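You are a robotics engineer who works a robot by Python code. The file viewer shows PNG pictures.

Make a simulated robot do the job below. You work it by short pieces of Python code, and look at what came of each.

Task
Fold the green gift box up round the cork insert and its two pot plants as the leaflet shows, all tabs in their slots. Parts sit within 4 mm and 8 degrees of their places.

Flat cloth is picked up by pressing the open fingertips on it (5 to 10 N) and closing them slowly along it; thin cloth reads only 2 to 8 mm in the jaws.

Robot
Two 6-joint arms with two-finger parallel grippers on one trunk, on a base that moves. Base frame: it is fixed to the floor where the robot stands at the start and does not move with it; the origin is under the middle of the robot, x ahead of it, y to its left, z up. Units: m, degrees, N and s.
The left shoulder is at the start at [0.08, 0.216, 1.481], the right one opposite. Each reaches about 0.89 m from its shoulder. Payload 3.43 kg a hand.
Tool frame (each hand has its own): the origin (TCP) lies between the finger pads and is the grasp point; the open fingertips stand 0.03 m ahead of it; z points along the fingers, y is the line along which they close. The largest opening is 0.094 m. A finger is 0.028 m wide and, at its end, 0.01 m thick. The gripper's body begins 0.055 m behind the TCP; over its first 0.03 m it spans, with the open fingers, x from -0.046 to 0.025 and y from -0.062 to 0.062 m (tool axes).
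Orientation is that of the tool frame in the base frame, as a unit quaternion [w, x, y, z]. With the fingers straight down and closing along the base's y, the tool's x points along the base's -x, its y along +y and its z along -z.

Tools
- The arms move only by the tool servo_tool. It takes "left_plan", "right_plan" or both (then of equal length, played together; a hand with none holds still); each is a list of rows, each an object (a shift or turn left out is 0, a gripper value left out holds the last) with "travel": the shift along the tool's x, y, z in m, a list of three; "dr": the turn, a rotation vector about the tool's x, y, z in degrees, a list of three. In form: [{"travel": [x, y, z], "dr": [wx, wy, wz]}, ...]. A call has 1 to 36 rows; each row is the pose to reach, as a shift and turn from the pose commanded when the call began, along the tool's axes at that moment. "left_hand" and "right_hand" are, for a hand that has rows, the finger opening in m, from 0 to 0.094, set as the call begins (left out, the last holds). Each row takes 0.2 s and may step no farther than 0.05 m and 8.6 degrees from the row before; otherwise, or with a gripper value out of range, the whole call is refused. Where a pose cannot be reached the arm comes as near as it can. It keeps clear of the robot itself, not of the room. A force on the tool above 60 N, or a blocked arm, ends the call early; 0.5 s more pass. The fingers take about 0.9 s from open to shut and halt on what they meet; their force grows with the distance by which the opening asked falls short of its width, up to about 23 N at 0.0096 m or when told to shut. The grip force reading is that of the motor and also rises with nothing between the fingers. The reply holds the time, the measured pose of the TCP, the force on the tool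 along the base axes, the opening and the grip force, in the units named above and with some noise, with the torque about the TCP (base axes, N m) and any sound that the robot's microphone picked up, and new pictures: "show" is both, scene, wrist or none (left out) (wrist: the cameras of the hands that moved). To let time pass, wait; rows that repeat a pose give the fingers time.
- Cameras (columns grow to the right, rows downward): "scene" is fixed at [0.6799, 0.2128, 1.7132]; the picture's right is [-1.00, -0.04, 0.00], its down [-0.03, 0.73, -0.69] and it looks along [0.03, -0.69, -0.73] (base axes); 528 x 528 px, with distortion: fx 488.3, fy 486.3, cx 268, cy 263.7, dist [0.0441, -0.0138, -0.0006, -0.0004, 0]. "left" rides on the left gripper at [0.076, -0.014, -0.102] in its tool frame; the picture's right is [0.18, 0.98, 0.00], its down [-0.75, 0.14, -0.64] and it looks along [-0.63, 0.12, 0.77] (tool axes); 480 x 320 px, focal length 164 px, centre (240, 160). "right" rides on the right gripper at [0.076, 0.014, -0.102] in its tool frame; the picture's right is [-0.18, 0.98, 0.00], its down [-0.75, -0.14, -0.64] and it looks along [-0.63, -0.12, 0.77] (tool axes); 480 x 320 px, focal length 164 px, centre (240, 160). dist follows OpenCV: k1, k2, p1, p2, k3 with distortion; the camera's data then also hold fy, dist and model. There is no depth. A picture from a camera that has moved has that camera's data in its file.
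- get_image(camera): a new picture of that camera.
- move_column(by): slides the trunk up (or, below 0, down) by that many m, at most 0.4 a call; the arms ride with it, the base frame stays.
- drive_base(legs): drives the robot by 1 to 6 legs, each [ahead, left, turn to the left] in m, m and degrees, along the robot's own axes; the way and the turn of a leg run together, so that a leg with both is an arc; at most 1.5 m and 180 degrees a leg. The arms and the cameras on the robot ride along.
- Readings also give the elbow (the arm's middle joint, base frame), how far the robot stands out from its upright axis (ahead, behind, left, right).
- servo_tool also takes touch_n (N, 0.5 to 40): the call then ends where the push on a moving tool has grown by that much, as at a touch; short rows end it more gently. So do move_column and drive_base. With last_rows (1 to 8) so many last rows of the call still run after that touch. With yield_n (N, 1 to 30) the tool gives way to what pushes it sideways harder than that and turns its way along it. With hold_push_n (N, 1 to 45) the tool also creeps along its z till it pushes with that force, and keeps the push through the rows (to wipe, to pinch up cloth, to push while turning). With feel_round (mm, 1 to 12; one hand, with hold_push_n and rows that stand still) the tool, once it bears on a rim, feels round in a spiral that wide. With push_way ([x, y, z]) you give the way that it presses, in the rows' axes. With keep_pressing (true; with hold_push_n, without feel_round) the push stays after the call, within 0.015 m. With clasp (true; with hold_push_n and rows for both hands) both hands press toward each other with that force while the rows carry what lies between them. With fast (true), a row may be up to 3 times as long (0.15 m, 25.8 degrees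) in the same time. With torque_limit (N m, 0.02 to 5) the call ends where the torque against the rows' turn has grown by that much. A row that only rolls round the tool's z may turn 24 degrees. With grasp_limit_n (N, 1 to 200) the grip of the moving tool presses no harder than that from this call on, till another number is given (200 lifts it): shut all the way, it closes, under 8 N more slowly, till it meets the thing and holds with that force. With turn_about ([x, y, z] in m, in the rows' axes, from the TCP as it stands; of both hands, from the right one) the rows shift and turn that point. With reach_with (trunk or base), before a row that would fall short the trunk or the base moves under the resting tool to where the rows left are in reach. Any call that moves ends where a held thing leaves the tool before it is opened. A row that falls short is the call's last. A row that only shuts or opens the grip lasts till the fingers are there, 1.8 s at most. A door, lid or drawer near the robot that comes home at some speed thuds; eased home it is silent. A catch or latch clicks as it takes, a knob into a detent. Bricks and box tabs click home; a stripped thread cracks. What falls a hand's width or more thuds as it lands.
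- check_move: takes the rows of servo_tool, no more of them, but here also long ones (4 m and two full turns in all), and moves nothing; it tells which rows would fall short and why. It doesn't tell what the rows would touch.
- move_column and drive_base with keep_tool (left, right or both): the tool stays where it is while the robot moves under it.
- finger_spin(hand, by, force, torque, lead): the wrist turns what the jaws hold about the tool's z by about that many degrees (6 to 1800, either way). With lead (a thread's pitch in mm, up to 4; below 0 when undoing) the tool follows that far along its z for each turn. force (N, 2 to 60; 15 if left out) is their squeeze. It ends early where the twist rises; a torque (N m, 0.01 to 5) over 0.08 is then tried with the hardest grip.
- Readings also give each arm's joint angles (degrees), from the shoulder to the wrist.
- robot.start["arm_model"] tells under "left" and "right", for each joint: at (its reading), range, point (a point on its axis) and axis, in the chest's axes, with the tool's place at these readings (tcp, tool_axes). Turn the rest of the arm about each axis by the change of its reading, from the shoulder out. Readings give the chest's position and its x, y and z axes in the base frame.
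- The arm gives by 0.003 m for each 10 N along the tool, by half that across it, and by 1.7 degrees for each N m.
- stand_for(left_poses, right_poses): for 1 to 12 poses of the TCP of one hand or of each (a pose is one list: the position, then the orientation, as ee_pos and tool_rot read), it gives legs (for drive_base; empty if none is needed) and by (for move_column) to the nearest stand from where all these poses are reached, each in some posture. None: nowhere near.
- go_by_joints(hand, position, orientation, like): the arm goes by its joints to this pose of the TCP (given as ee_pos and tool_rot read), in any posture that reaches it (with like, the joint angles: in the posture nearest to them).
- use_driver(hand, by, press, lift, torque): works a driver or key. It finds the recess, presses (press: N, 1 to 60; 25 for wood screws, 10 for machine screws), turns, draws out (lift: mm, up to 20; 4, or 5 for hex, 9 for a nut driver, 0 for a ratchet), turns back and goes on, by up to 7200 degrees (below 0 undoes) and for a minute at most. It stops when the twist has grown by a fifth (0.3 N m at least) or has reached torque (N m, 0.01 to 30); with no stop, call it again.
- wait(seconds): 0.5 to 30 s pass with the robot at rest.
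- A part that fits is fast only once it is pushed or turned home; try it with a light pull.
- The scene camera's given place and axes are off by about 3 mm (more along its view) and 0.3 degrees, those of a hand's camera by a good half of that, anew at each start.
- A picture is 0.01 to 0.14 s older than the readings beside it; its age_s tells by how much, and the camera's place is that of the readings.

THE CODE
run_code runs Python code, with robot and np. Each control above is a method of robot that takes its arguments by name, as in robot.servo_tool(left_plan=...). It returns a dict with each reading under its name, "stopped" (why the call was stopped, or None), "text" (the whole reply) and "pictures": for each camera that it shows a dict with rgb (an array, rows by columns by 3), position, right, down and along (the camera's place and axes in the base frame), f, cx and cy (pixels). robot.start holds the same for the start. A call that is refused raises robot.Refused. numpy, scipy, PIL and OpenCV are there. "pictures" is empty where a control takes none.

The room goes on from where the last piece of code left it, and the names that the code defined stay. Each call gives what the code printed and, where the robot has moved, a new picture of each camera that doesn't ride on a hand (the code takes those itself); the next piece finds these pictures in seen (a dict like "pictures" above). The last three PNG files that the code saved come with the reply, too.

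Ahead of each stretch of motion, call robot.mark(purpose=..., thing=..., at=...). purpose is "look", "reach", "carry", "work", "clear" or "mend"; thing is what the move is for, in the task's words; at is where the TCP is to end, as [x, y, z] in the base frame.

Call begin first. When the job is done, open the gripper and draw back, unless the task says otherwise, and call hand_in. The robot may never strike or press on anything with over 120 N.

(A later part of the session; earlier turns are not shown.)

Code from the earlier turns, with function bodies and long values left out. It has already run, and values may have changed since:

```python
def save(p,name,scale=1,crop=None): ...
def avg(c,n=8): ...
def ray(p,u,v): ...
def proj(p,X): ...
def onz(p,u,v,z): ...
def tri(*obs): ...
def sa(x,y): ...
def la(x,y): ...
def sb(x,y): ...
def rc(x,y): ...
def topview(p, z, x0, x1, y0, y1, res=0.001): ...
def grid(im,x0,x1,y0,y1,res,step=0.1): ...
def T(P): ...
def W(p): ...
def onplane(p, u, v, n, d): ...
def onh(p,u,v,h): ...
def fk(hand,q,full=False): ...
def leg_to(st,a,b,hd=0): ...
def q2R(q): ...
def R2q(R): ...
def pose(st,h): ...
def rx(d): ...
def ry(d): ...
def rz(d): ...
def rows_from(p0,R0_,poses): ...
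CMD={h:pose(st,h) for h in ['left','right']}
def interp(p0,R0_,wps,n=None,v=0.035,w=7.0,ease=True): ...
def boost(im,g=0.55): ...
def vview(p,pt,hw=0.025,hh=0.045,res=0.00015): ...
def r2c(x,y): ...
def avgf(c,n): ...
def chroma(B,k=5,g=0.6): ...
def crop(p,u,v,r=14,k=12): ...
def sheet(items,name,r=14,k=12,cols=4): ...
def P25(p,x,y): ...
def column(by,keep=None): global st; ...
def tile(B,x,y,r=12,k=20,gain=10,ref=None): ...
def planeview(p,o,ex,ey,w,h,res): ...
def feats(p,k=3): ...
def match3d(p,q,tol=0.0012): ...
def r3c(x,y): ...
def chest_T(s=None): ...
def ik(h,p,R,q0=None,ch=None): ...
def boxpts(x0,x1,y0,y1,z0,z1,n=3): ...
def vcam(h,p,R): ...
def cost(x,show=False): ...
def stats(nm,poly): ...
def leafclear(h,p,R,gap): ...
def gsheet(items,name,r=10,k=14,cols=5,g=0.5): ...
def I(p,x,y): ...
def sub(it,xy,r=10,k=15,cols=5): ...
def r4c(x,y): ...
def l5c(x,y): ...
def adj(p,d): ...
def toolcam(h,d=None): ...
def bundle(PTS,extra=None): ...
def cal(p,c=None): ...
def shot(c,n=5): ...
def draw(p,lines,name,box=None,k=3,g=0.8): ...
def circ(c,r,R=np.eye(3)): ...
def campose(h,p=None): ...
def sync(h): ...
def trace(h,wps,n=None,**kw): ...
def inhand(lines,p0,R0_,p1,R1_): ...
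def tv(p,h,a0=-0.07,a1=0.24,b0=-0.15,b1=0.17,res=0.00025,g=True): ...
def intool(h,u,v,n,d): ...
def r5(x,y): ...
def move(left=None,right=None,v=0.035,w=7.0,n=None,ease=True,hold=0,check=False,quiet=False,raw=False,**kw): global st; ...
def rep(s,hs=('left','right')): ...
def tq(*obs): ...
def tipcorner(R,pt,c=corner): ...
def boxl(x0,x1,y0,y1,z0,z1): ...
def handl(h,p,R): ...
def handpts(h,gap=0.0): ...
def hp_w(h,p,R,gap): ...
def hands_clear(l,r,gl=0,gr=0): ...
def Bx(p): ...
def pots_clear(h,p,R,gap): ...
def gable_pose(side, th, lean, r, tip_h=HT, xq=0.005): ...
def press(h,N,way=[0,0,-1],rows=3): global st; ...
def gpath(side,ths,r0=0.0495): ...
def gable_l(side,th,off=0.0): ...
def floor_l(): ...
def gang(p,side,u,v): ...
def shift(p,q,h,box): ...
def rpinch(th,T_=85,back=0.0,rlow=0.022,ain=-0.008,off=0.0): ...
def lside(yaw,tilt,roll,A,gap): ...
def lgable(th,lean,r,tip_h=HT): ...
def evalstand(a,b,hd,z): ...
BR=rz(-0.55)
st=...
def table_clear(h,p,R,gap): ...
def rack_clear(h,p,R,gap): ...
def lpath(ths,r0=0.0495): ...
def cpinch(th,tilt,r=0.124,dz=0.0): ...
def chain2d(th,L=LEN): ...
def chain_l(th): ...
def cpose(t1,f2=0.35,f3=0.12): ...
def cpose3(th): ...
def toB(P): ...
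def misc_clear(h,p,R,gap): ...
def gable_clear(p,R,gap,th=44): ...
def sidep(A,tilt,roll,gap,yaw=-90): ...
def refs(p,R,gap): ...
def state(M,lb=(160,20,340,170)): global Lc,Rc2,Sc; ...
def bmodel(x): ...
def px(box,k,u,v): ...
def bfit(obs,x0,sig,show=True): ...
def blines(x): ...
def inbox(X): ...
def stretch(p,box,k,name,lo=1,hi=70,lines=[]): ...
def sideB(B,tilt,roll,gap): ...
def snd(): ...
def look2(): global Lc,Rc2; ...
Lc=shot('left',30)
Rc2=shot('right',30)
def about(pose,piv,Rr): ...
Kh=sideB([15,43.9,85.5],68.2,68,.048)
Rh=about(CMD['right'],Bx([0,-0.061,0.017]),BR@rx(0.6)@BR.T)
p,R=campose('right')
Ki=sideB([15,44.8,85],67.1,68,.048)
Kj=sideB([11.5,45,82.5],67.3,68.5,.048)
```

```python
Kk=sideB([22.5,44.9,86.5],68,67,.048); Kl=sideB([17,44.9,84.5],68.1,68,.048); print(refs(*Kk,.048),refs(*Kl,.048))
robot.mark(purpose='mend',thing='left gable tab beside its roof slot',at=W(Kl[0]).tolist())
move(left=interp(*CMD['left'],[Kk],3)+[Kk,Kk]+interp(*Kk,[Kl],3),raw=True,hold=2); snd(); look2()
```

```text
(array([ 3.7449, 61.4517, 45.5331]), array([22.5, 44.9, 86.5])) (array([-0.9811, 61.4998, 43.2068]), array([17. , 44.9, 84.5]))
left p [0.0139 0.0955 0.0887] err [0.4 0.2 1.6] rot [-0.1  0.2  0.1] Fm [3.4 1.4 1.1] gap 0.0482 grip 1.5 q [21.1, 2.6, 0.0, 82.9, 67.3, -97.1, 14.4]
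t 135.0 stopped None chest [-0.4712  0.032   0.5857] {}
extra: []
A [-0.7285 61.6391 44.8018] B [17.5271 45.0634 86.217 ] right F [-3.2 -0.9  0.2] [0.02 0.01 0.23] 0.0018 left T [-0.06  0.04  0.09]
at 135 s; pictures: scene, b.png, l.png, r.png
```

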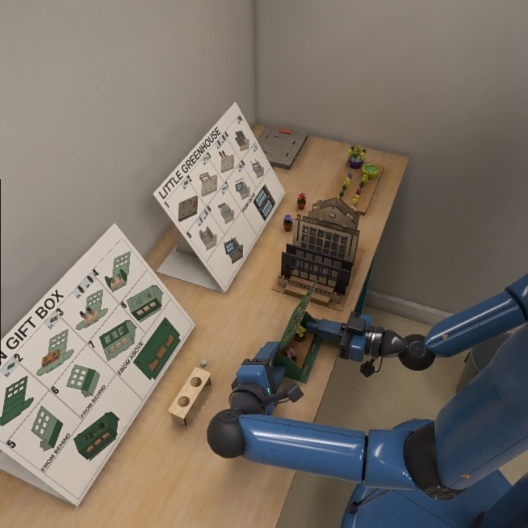

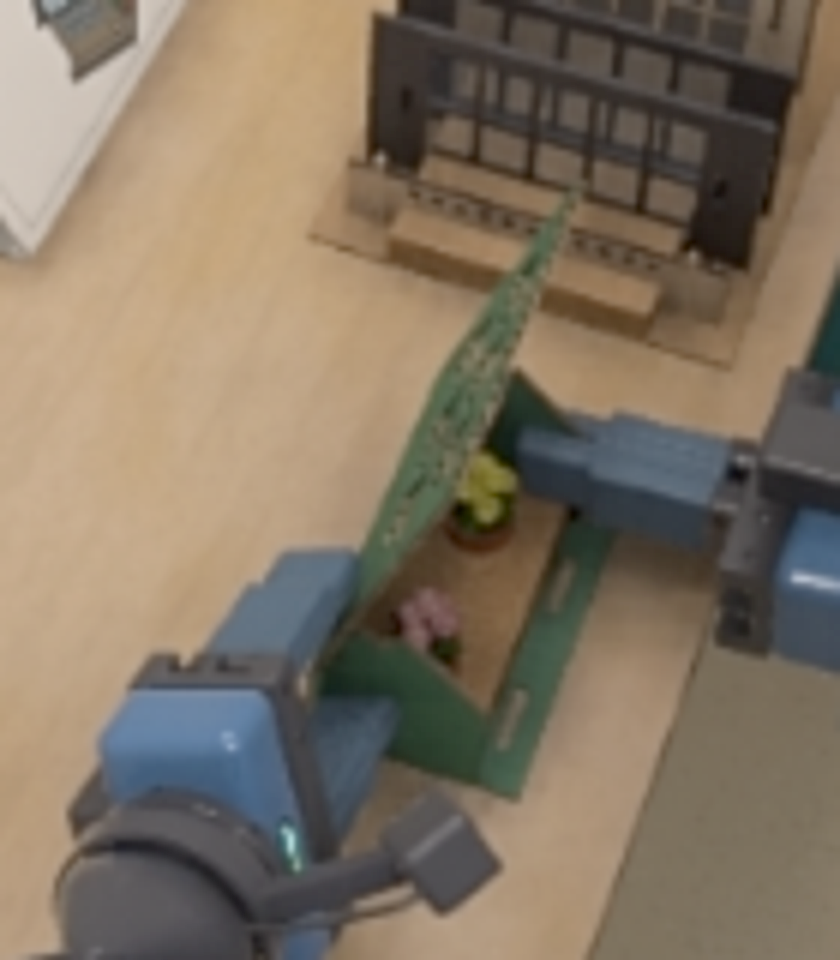

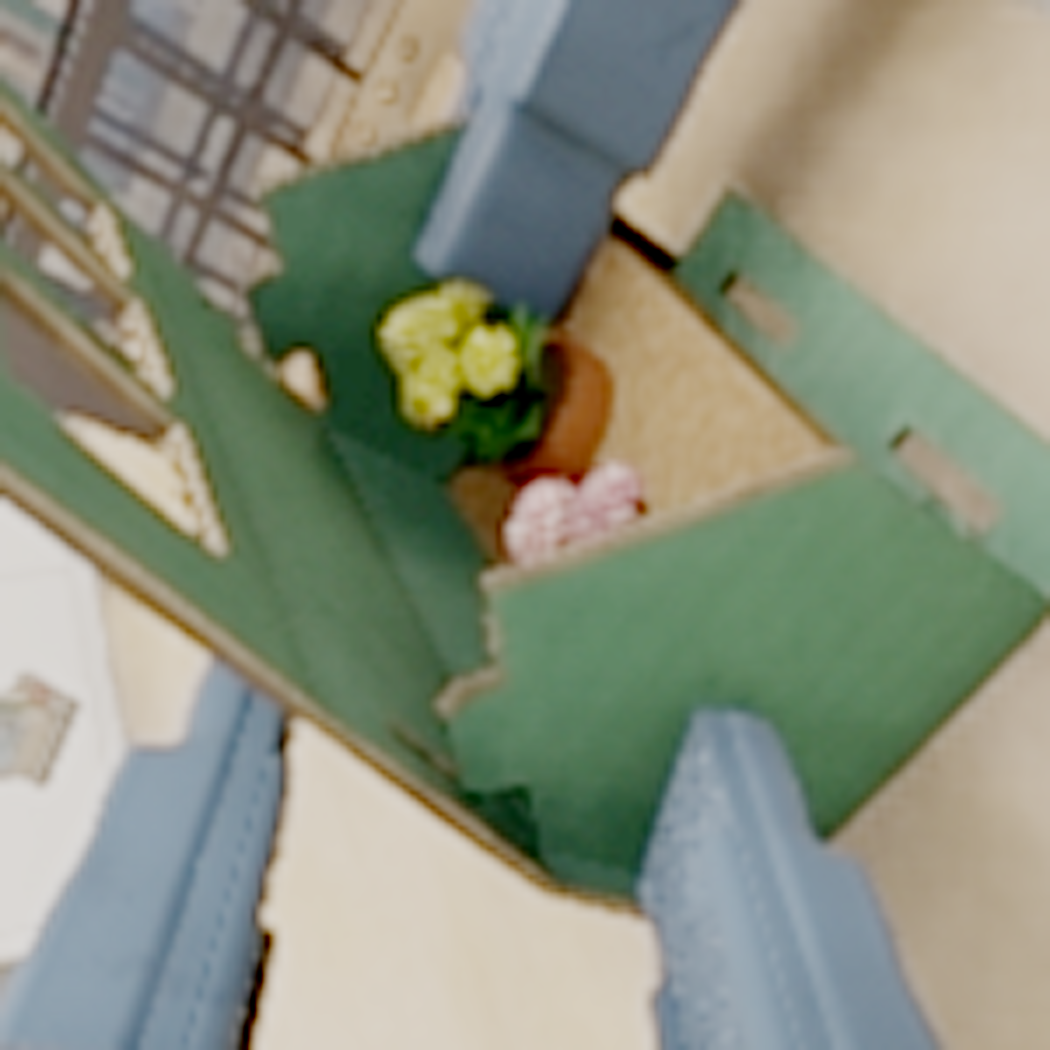

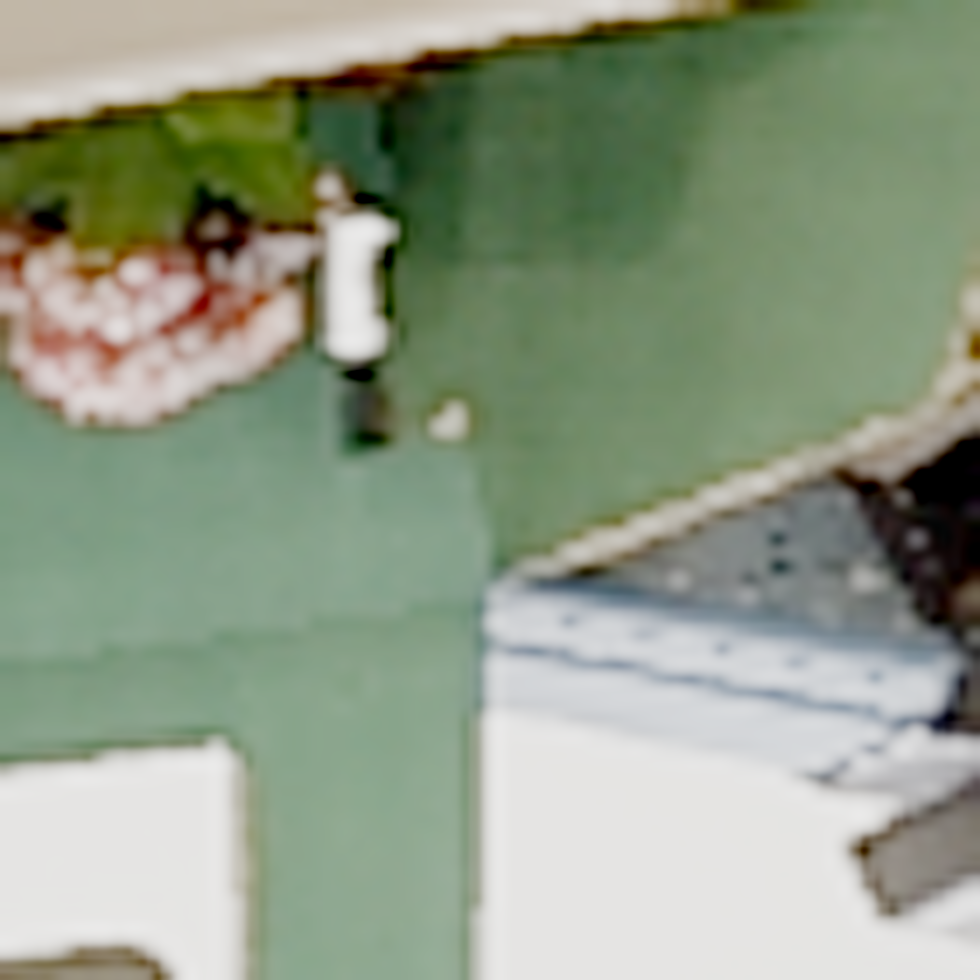

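```python
Km=sideB([9.5,45,81.5],68.4,68,.048); print(refs(*Km,.048))
robot.mark(purpose='work',thing='rear roof of the green gift box',at=W(Km[0]).tolist())
move(left=[Km],n=4,hold=2); snd(); look2()
```

```text
(array([-8.4811, 61.3833, 40.1205]), array([ 9.5, 45. , 81.5]))
left p [0.0074 0.0962 0.0863] err [1.3 0.9 2.3] rot [-0.1  0.   0.2] Fm [4.1 0.5 5.2] gap 0.0491 grip 2.5 q [21.4, 1.8, 0.0, 83.1, 67.5, -97.1, 13.7]
t 136.3 stopped None chest [-0.4716  0.0318  0.5857] {}
extra: []
A [-7.3767 62.321  42.0488] B [11.0933 45.6981 84.3968] right F [-2.7 -0.3  0. ] [0.01 0.11 0.36] 0.0018 left T [-0.12  0.05  0.11]
at 136 s; pictures: scene, b.png, l.png, r.png
```

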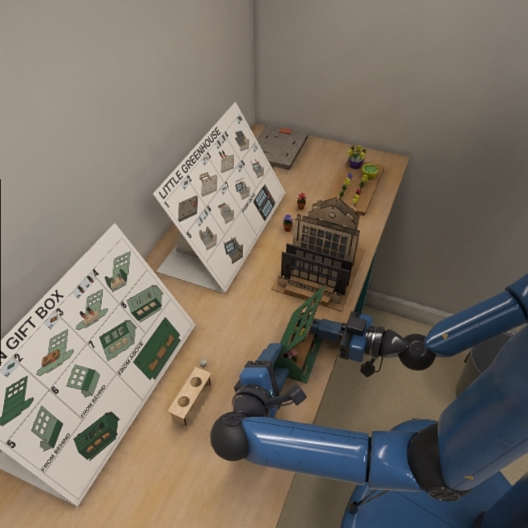

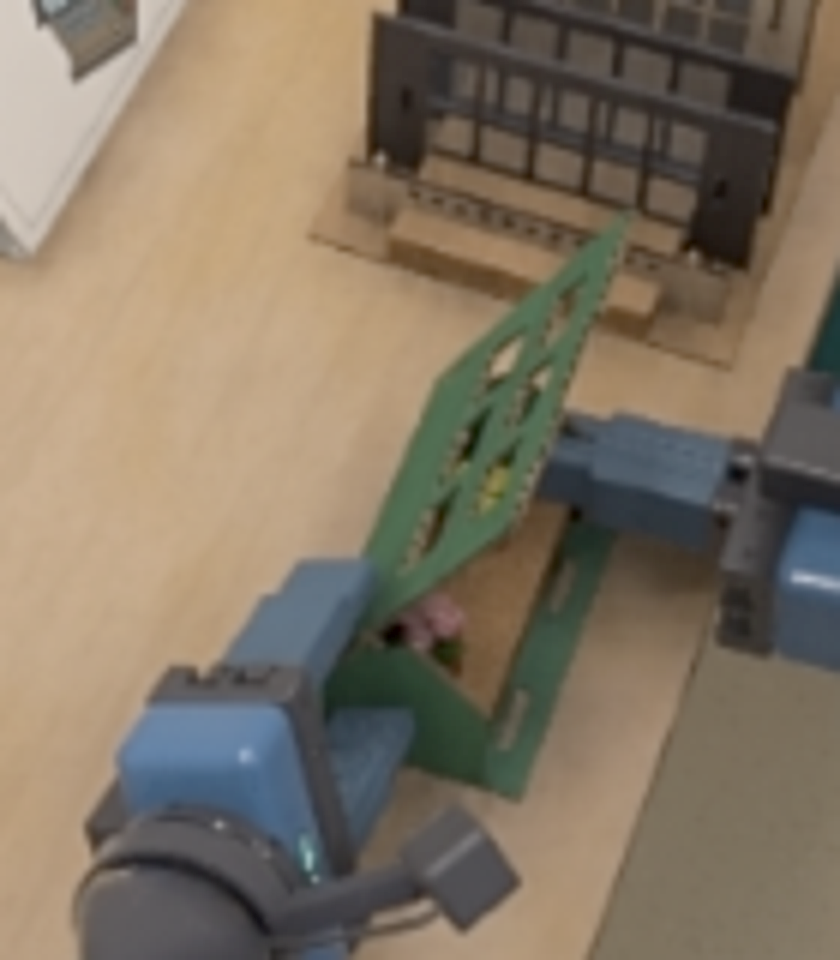

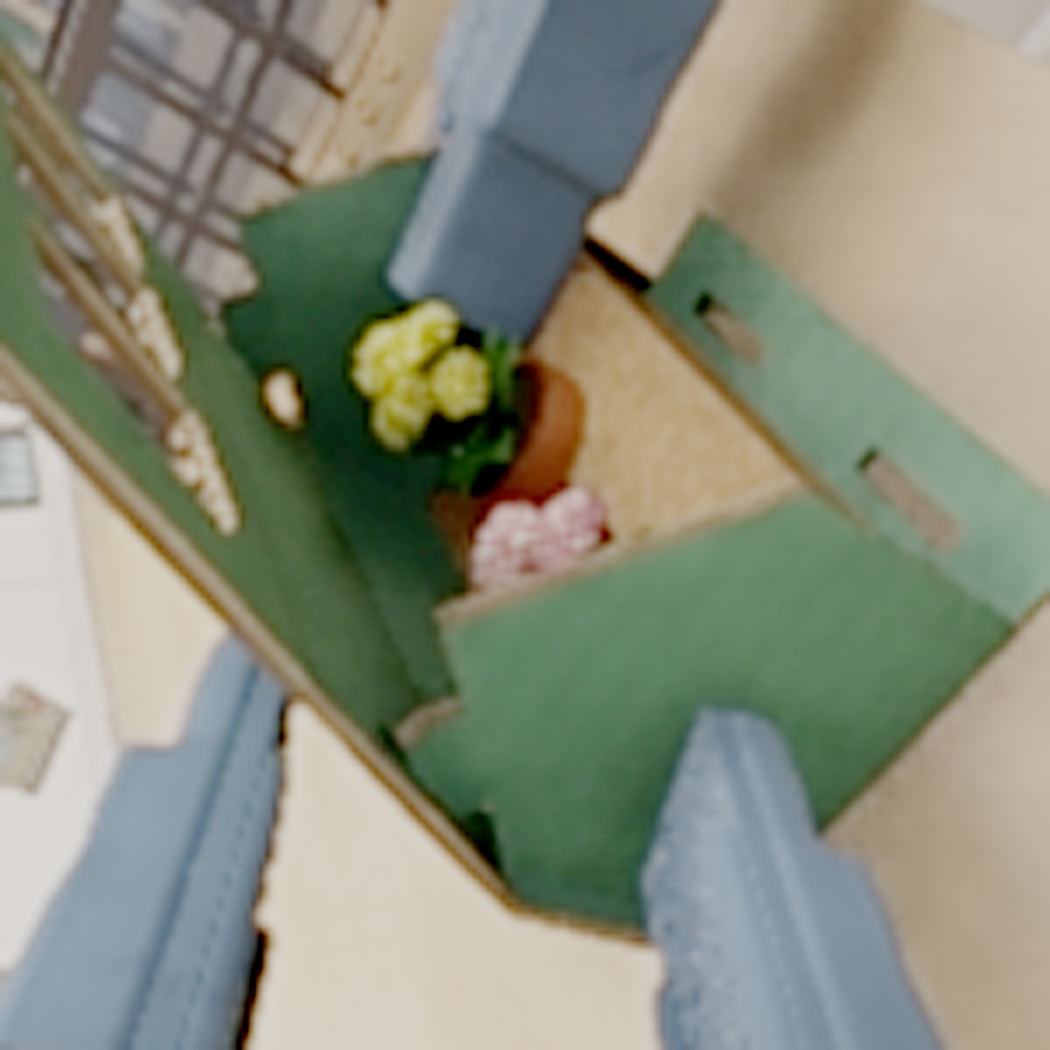

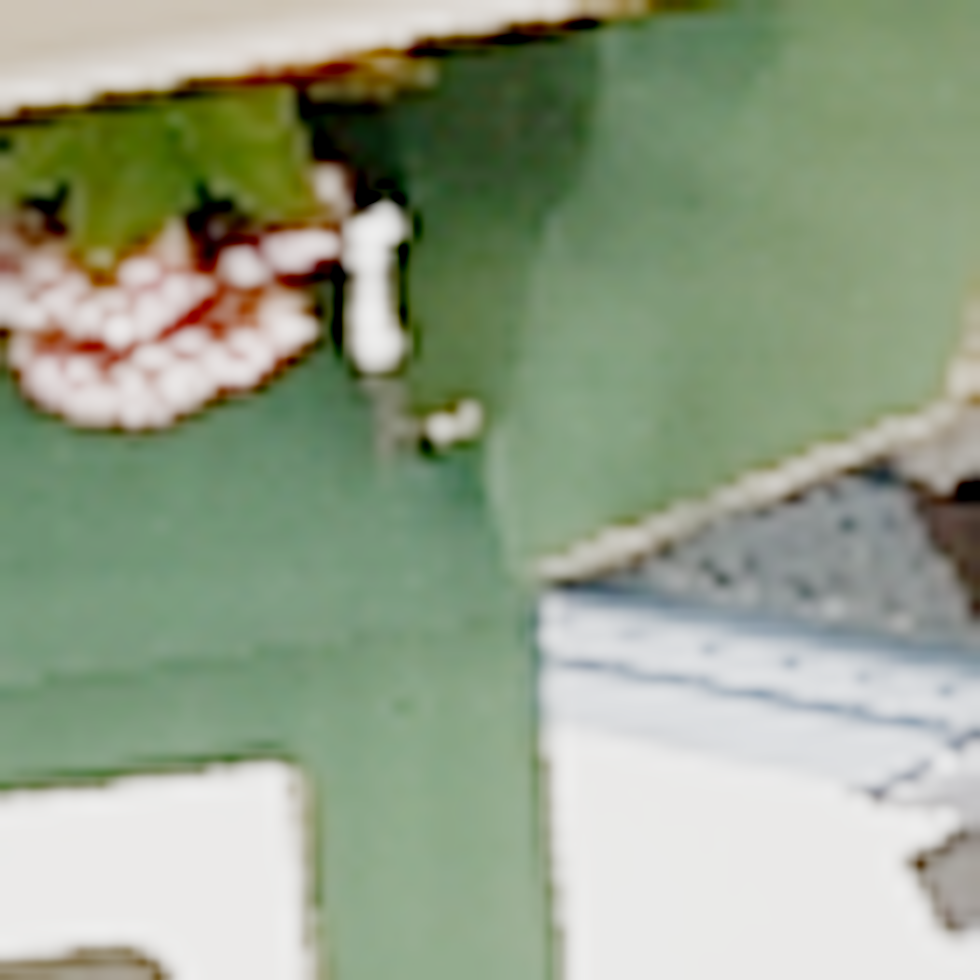

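```python
Kn=sideB([-1,45,74],68.4,69,.048); print(refs(*Kn,.048),table_clear('left',*Kn,.048))
robot.mark(purpose='work',thing='rear roof of the green gift box',at=W(Kn[0]).tolist())
move(left=[Kn],n=5,hold=2); snd(); look2()
```

```text
(array([-18.2017,  61.4963,  32.335 ]), array([-1., 45., 74.])) 0.0163
left p [-0.0012  0.0962  0.0808] err [2.7 0.8 4.3] rot [-0.5 -0.1  0.9] Fm [7.9 2.8 7.9] gap 0.05 grip 4.7 q [21.7, 0.2, 0.0, 83.7, 67.8, -96.5, 11.8]
t 137.8 stopped None chest [-0.4714  0.0321  0.5857] {'heard': 'click, click'}
extra: ['heard: click, click']
A [-15.4581  62.0162  35.9217] B [ 2.6963 45.5096 79.4871] right F [-5.2 -1.1  0.3] [ 0.07 -0.03  0.39] 0.0021 left T [-0.31  0.08  0.27]
at 138 s; pictures: scene, b.png, l.png, r.png
```

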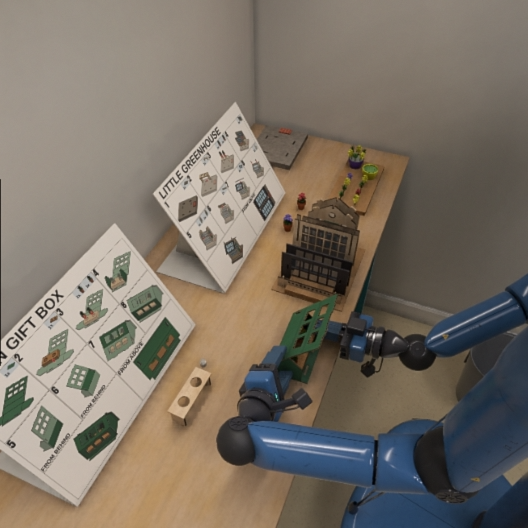

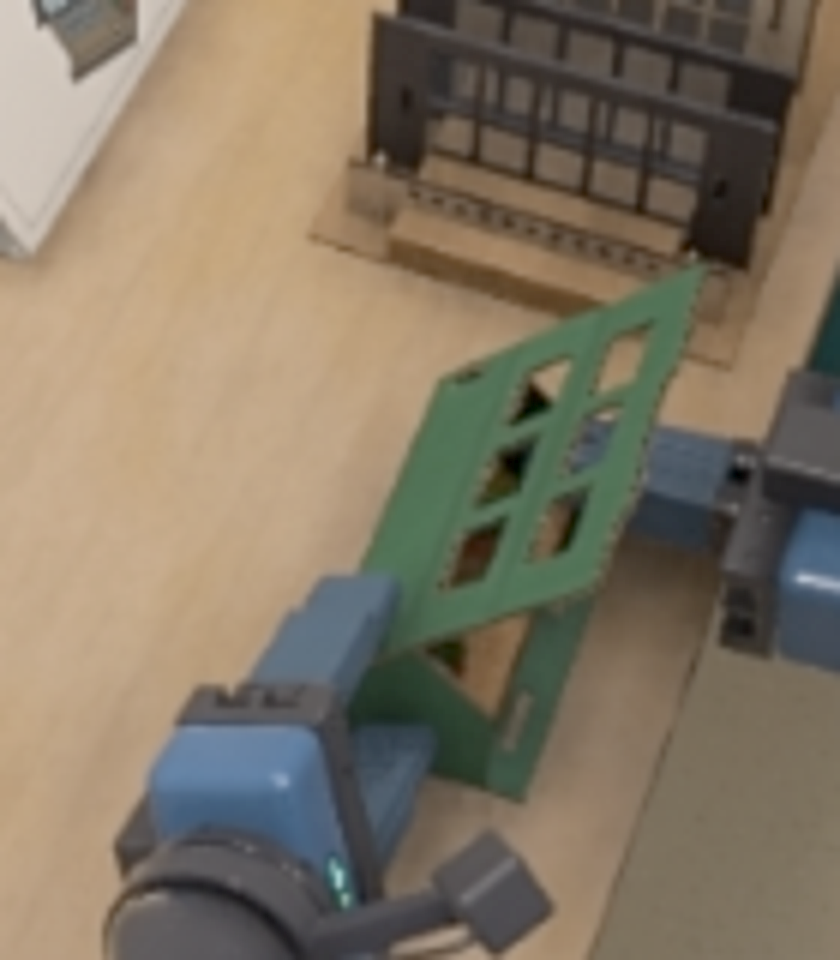

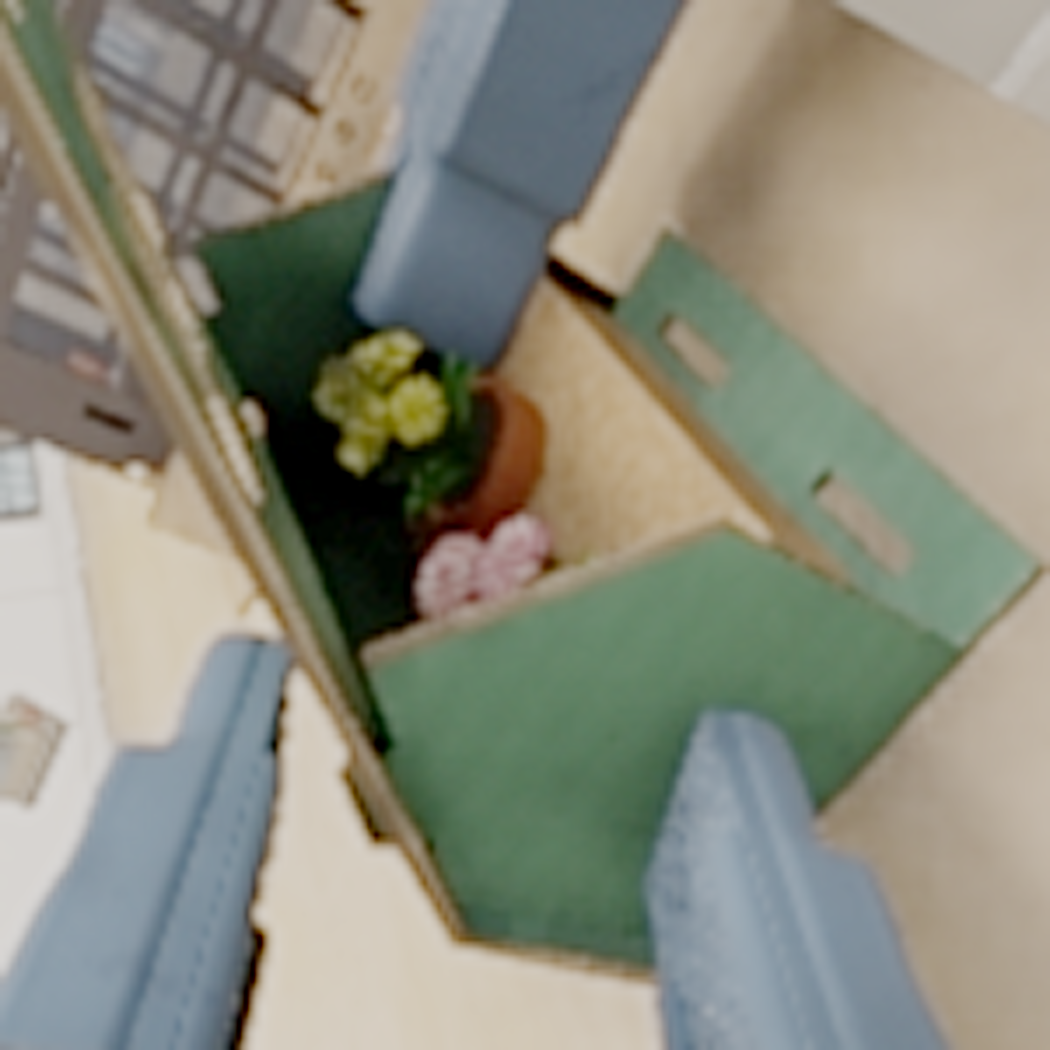

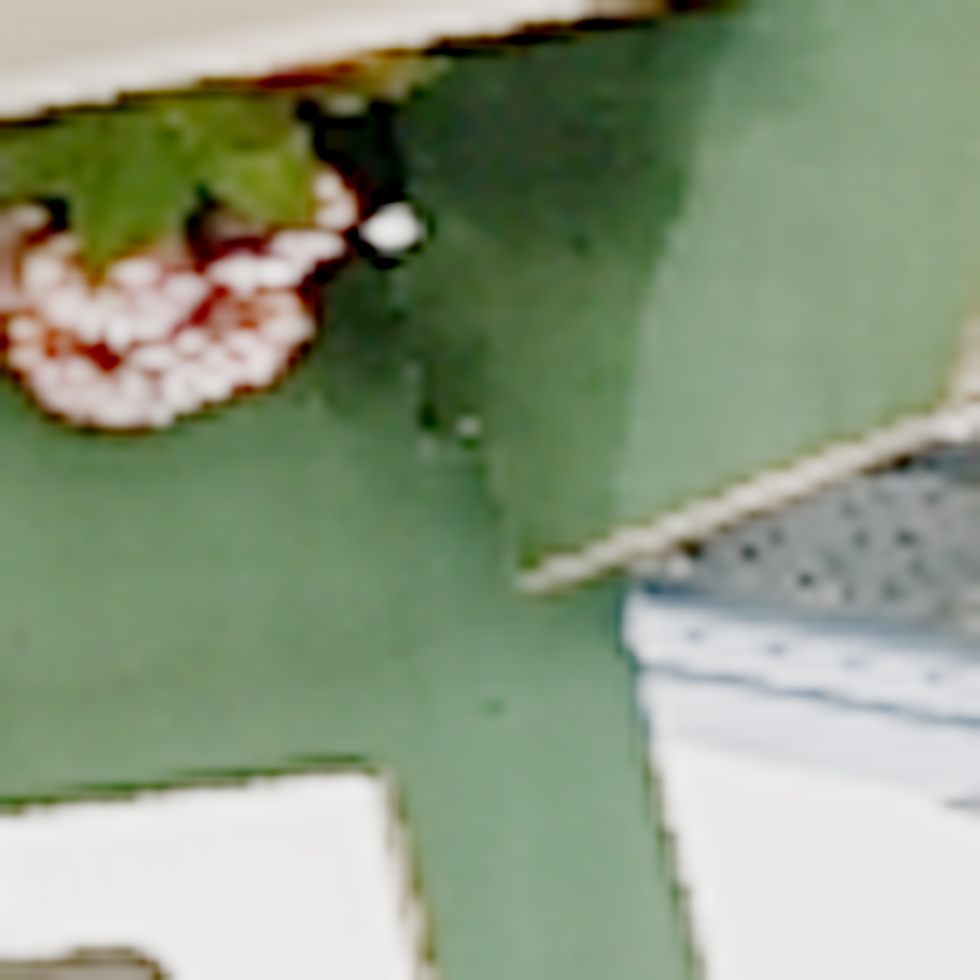

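```python
Sc=shot('scene',12); Lc=shot('left',8); Rc2=shot('right',8)
X=np.array([-1.3,-1,-0.3,0,0,1.2,90,90,90,43,0,0.])
draw(Sc,blines(X),'b.png',(260,280,350,390),10,0.7); draw(Lc,blines(X),'l.png',(100,0,340,180),5,0.6); draw(Rc2,blines(X),'r.png',(120,60,480,320),3,0.6)
def wallR(phi,yaw=0,cam=-1):
    # phi: slope of wall (deg above horizontal, pointing to the robot); tool z points from free edge to eave
    z=np.array([np.cos(np.radians(phi)),0,-np.sin(np.radians(phi))]); x=np.array([0,cam,0.]); 
    z2=z*np.cos(np.radians(yaw))+np.array([0,1,0])*np.sin(np.radians(yaw)); y=np.cross(z,x); x2=np.cross(y,z2)
    return BR@np.c_[x2,y,z2]
for cam in (-1,1):
  for yaw in (0,25):
    q=st['right_joint angles']; print('cam',cam,'yaw',yaw)
    for phi in (45,25,5,-15,-25,-32):
        R=wallR(phi,yaw,cam); d=np.array([-np.cos(np.radians(phi)),0,np.sin(np.radians(phi))])
        tip=Bx((np.array([-31,45,112])+14*d)/1000+[0,0,.017]); p=tip-R[:,2]*0.03
        if phi==45: q=np.array(q,float); q[6]=np.clip(q[6]+90*cam,-170,170); q=min([ik('right',p,R,np.r_[q[:6],q7]) for q7 in (-150,-60,30,120)],key=lambda r:r[1])[0]
        q,e,pts=ik('right',p,R,q); print(phi,np.round(q),round(e,1),'elb',np.round(pts[3],3),'wr',np.round(pts[5],3),'tab',table_clear('right',p,R,0.002),'hh',round(hands_clear(CMD['left'],(p,R),.05,0),3))
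```

```text
cam -1 yaw 0
45 [-61.  -1.   0. 113. -33. -80. -44.] 0.0 elb [-0.418 -0.173  0.223] wr [-0.215  0.059  0.305] tab 0.1161 hh 0.049
25 [-68.  -8.   0. 106. -57. -65. -24.] 0.0 elb [-0.444 -0.204  0.222] wr [-0.264  0.06   0.234] tab 0.1099 hh 0.052
5 [-71.  -8.   0.  92. -88. -60.   4.] 0.0 elb [-0.445 -0.208  0.222] wr [-0.287  0.06   0.151] tab 0.0822 hh 0.049
-15 [ -70.   -2.    0.   69. -118.  -69.   32.] 0.0 elb [-0.426 -0.176  0.222] wr [-0.279  0.06   0.065] tab 0.0434 hh 0.044
-25 [ -68.    4.    0.   53. -130.  -79.   44.] 0.0 elb [-0.403 -0.145  0.227] wr [-0.264  0.06   0.024] tab 0.0256 hh 0.041
-32 [ -66.   11.    0.   37. -136.  -89.   53.] 0.0 elb [-0.375 -0.11   0.237] wr [-0.25   0.06  -0.003] tab 0.0125 hh 0.039
cam -1 yaw 25
45 [-45. -10.   0. 119.  -0. -59. -67.] 0.0 elb [-0.462 -0.211  0.223] wr [-0.2  -0.04  0.29] tab 0.1119 hh 0.051
25 [-51. -17.   0. 113. -23. -31. -54.] 0.0 elb [-0.494 -0.241  0.229] wr [-0.245 -0.04   0.225] tab 0.1065 hh 0.052
5 [ -54.  -18.    0.  100. -100.  -18.   14.] 0.0 elb [-0.495 -0.247  0.23 ] wr [-0.266 -0.039  0.149] tab 0.0733 hh 0.048
-15 [ -53.  -13.    0.   81. -155.  -39.   60.] 0.0 elb [-0.47  -0.224  0.224] wr [-0.259 -0.039  0.07 ] tab 0.0424 hh 0.043
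-25 [ -52.   -8.    0.   68. -164.  -53.   64.] 1.5 elb [-0.446 -0.202  0.222] wr [-0.247 -0.037  0.034] tab 0.0256 hh 0.041
-32 [ -52.   -3.    0.   59. -164.  -64.   62.] 7.6 elb [-0.424 -0.184  0.222] wr [-0.24  -0.027  0.012] tab 0.0124 hh 0.04
cam 1 yaw 0
45 [-61.  -1.   0. 113. -33. -80. 136.] 0.0 elb [-0.418 -0.173  0.223] wr [-0.215  0.059  0.305] tab 0.1161 hh 0.049
25 [-68.  -8.   0. 106. -57. -65. 156.] 0.0 elb [-0.444 -0.205  0.222] wr [-0.264  0.06   0.234] tab 0.1099 hh 0.052
5 [-71.  -9.   0.  97. -79. -59. 172.] 14.3 elb [-0.448 -0.212  0.222] wr [-0.283  0.058  0.174] tab 0.0822 hh 0.049
-15 [-71.  -8.   0.  91. -90. -58. 172.] 49.0 elb [-0.446 -0.209  0.222] wr [-0.285  0.057  0.145] tab 0.0434 hh 0.044
-25 [-71.  -8.   0.  87. -95. -59. 172.] 66.2 elb [-0.443 -0.204  0.222] wr [-0.285  0.058  0.13 ] tab 0.0256 hh 0.041
-32 [-71.  -7.   0.  85. -99. -60. 172.] 78.1 elb [-0.44  -0.2    0.222] wr [-0.284  0.058  0.119] tab 0.0125 hh 0.039
cam 1 yaw 25
45 [-45. -10.   0. 119.  -0. -59. 113.] 0.0 elb [-0.462 -0.211  0.223] wr [-0.2   -0.04   0.289] tab 0.1119 hh 0.051
25 [-51. -17.   0. 113. -23. -31. 126.] 0.0 elb [-0.494 -0.241  0.229] wr [-0.245 -0.04   0.225] tab 0.1065 hh 0.052
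5 [-53. -19.   0. 103. -79. -16. 172.] 8.1 elb [-0.497 -0.248  0.23 ] wr [-0.263 -0.041  0.164] tab 0.0733 hh 0.048
-15 [-53. -18.   0. 100. -90. -17. 172.] 42.8 elb [-0.494 -0.245  0.229] wr [-0.262 -0.039  0.152] tab 0.0424 hh 0.043
-25 [-55. -17.   0.  98. -96. -20. 172.] 59.8 elb [-0.488 -0.243  0.228] wr [-0.263 -0.032  0.145] tab 0.0256 hh 0.041
-32 [ -57.  -16.    0.   96. -101.  -24.  172.] 71.4 elb [-0.483 -0.24   0.227] wr [-0.265 -0.024  0.137] tab 0.0124 hh 0.04
at 138 s; pictures: b.png, l.png, r.png
```

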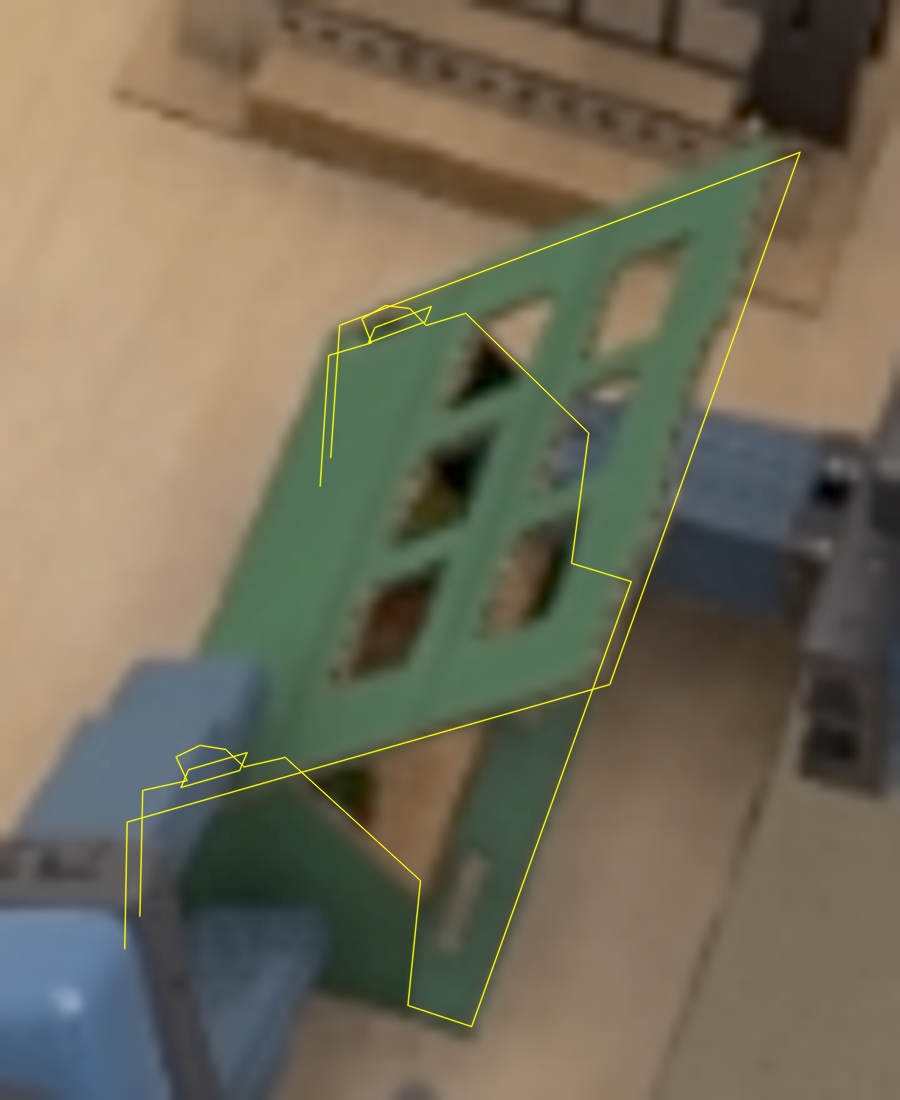

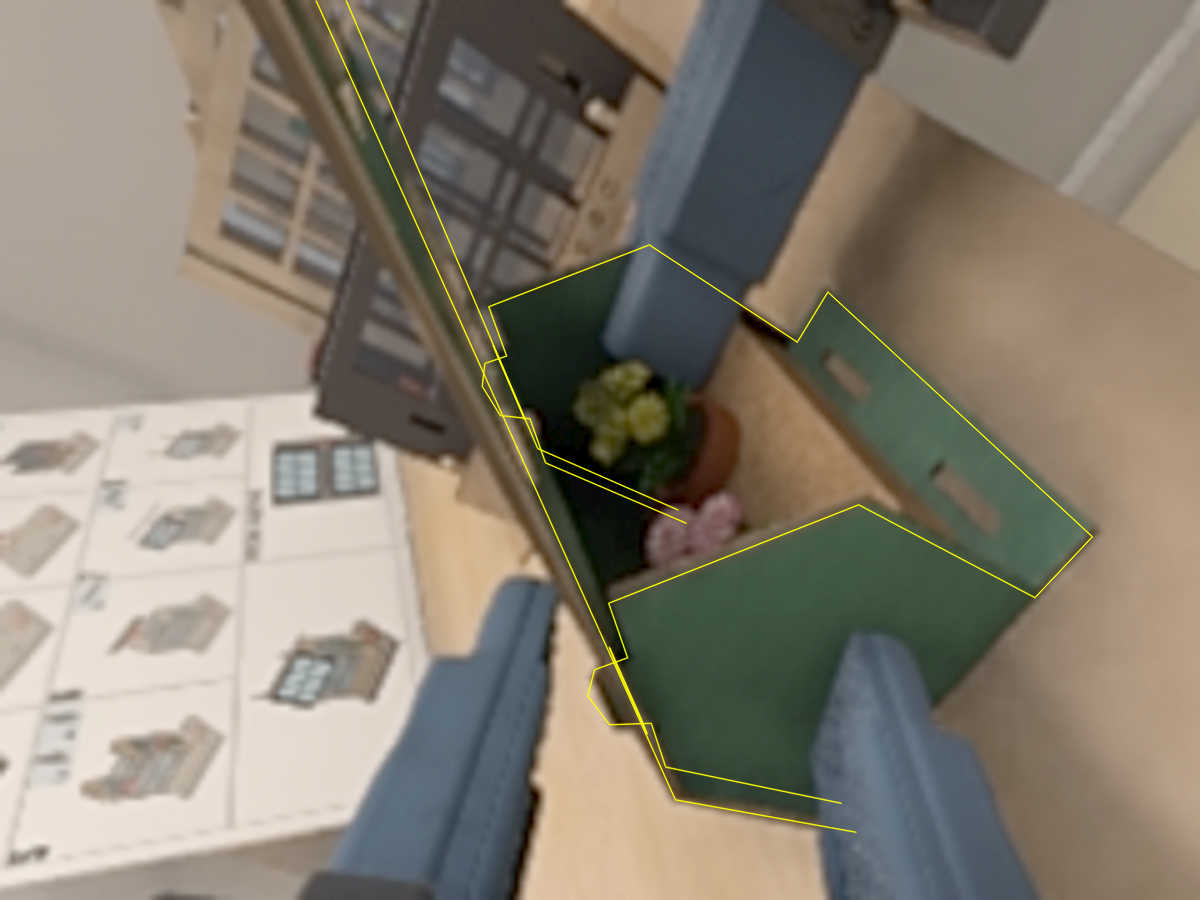

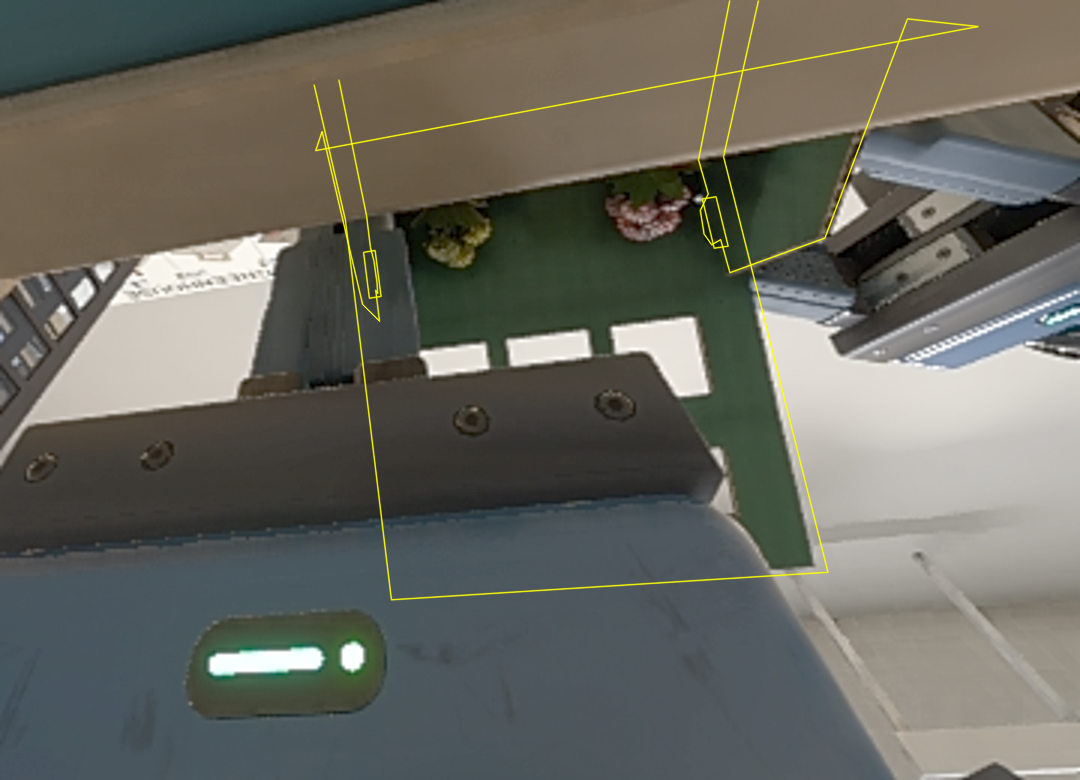

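```python
Ko=sideB([1.2,45.6,71],68,69,.048); print(refs(*Ko,.048),table_clear('left',*Ko,.048))
robot.mark(purpose='work',thing='hold the green gift box down by its rear roof',at=W(Ko[0]).tolist())
move(left=[Ko],n=2,hold=2); snd(); state(blines(X),(175,20,355,170))
```

```text
(array([-16.0017,  62.3868,  29.4512]), array([ 1.2, 45.6, 71. ])) 0.0135
left p [-0.0017  0.0968  0.0794] err [-0.   0.7  5.5] rot [-1.  -0.2  0.5] Fm [ 3.7  0.6 12.8] gap 0.0504 grip 5.9 q [21.7, 0.6, 0.0, 82.9, 67.9, -96.6, 11.1]
t 138.7 stopped None chest [-0.471   0.0317  0.5875] {}
extra: []
A [-16.1329  62.8167  34.2386] B [ 1.8803 46.1351 78.2547] right F [-3.3  0.1 -0. ] [0.05 0.15 0.37] 0.0021 left T [-0.49  0.08  0.13]
at 139 s; pictures: scene, l.png, b.png, r.png
```

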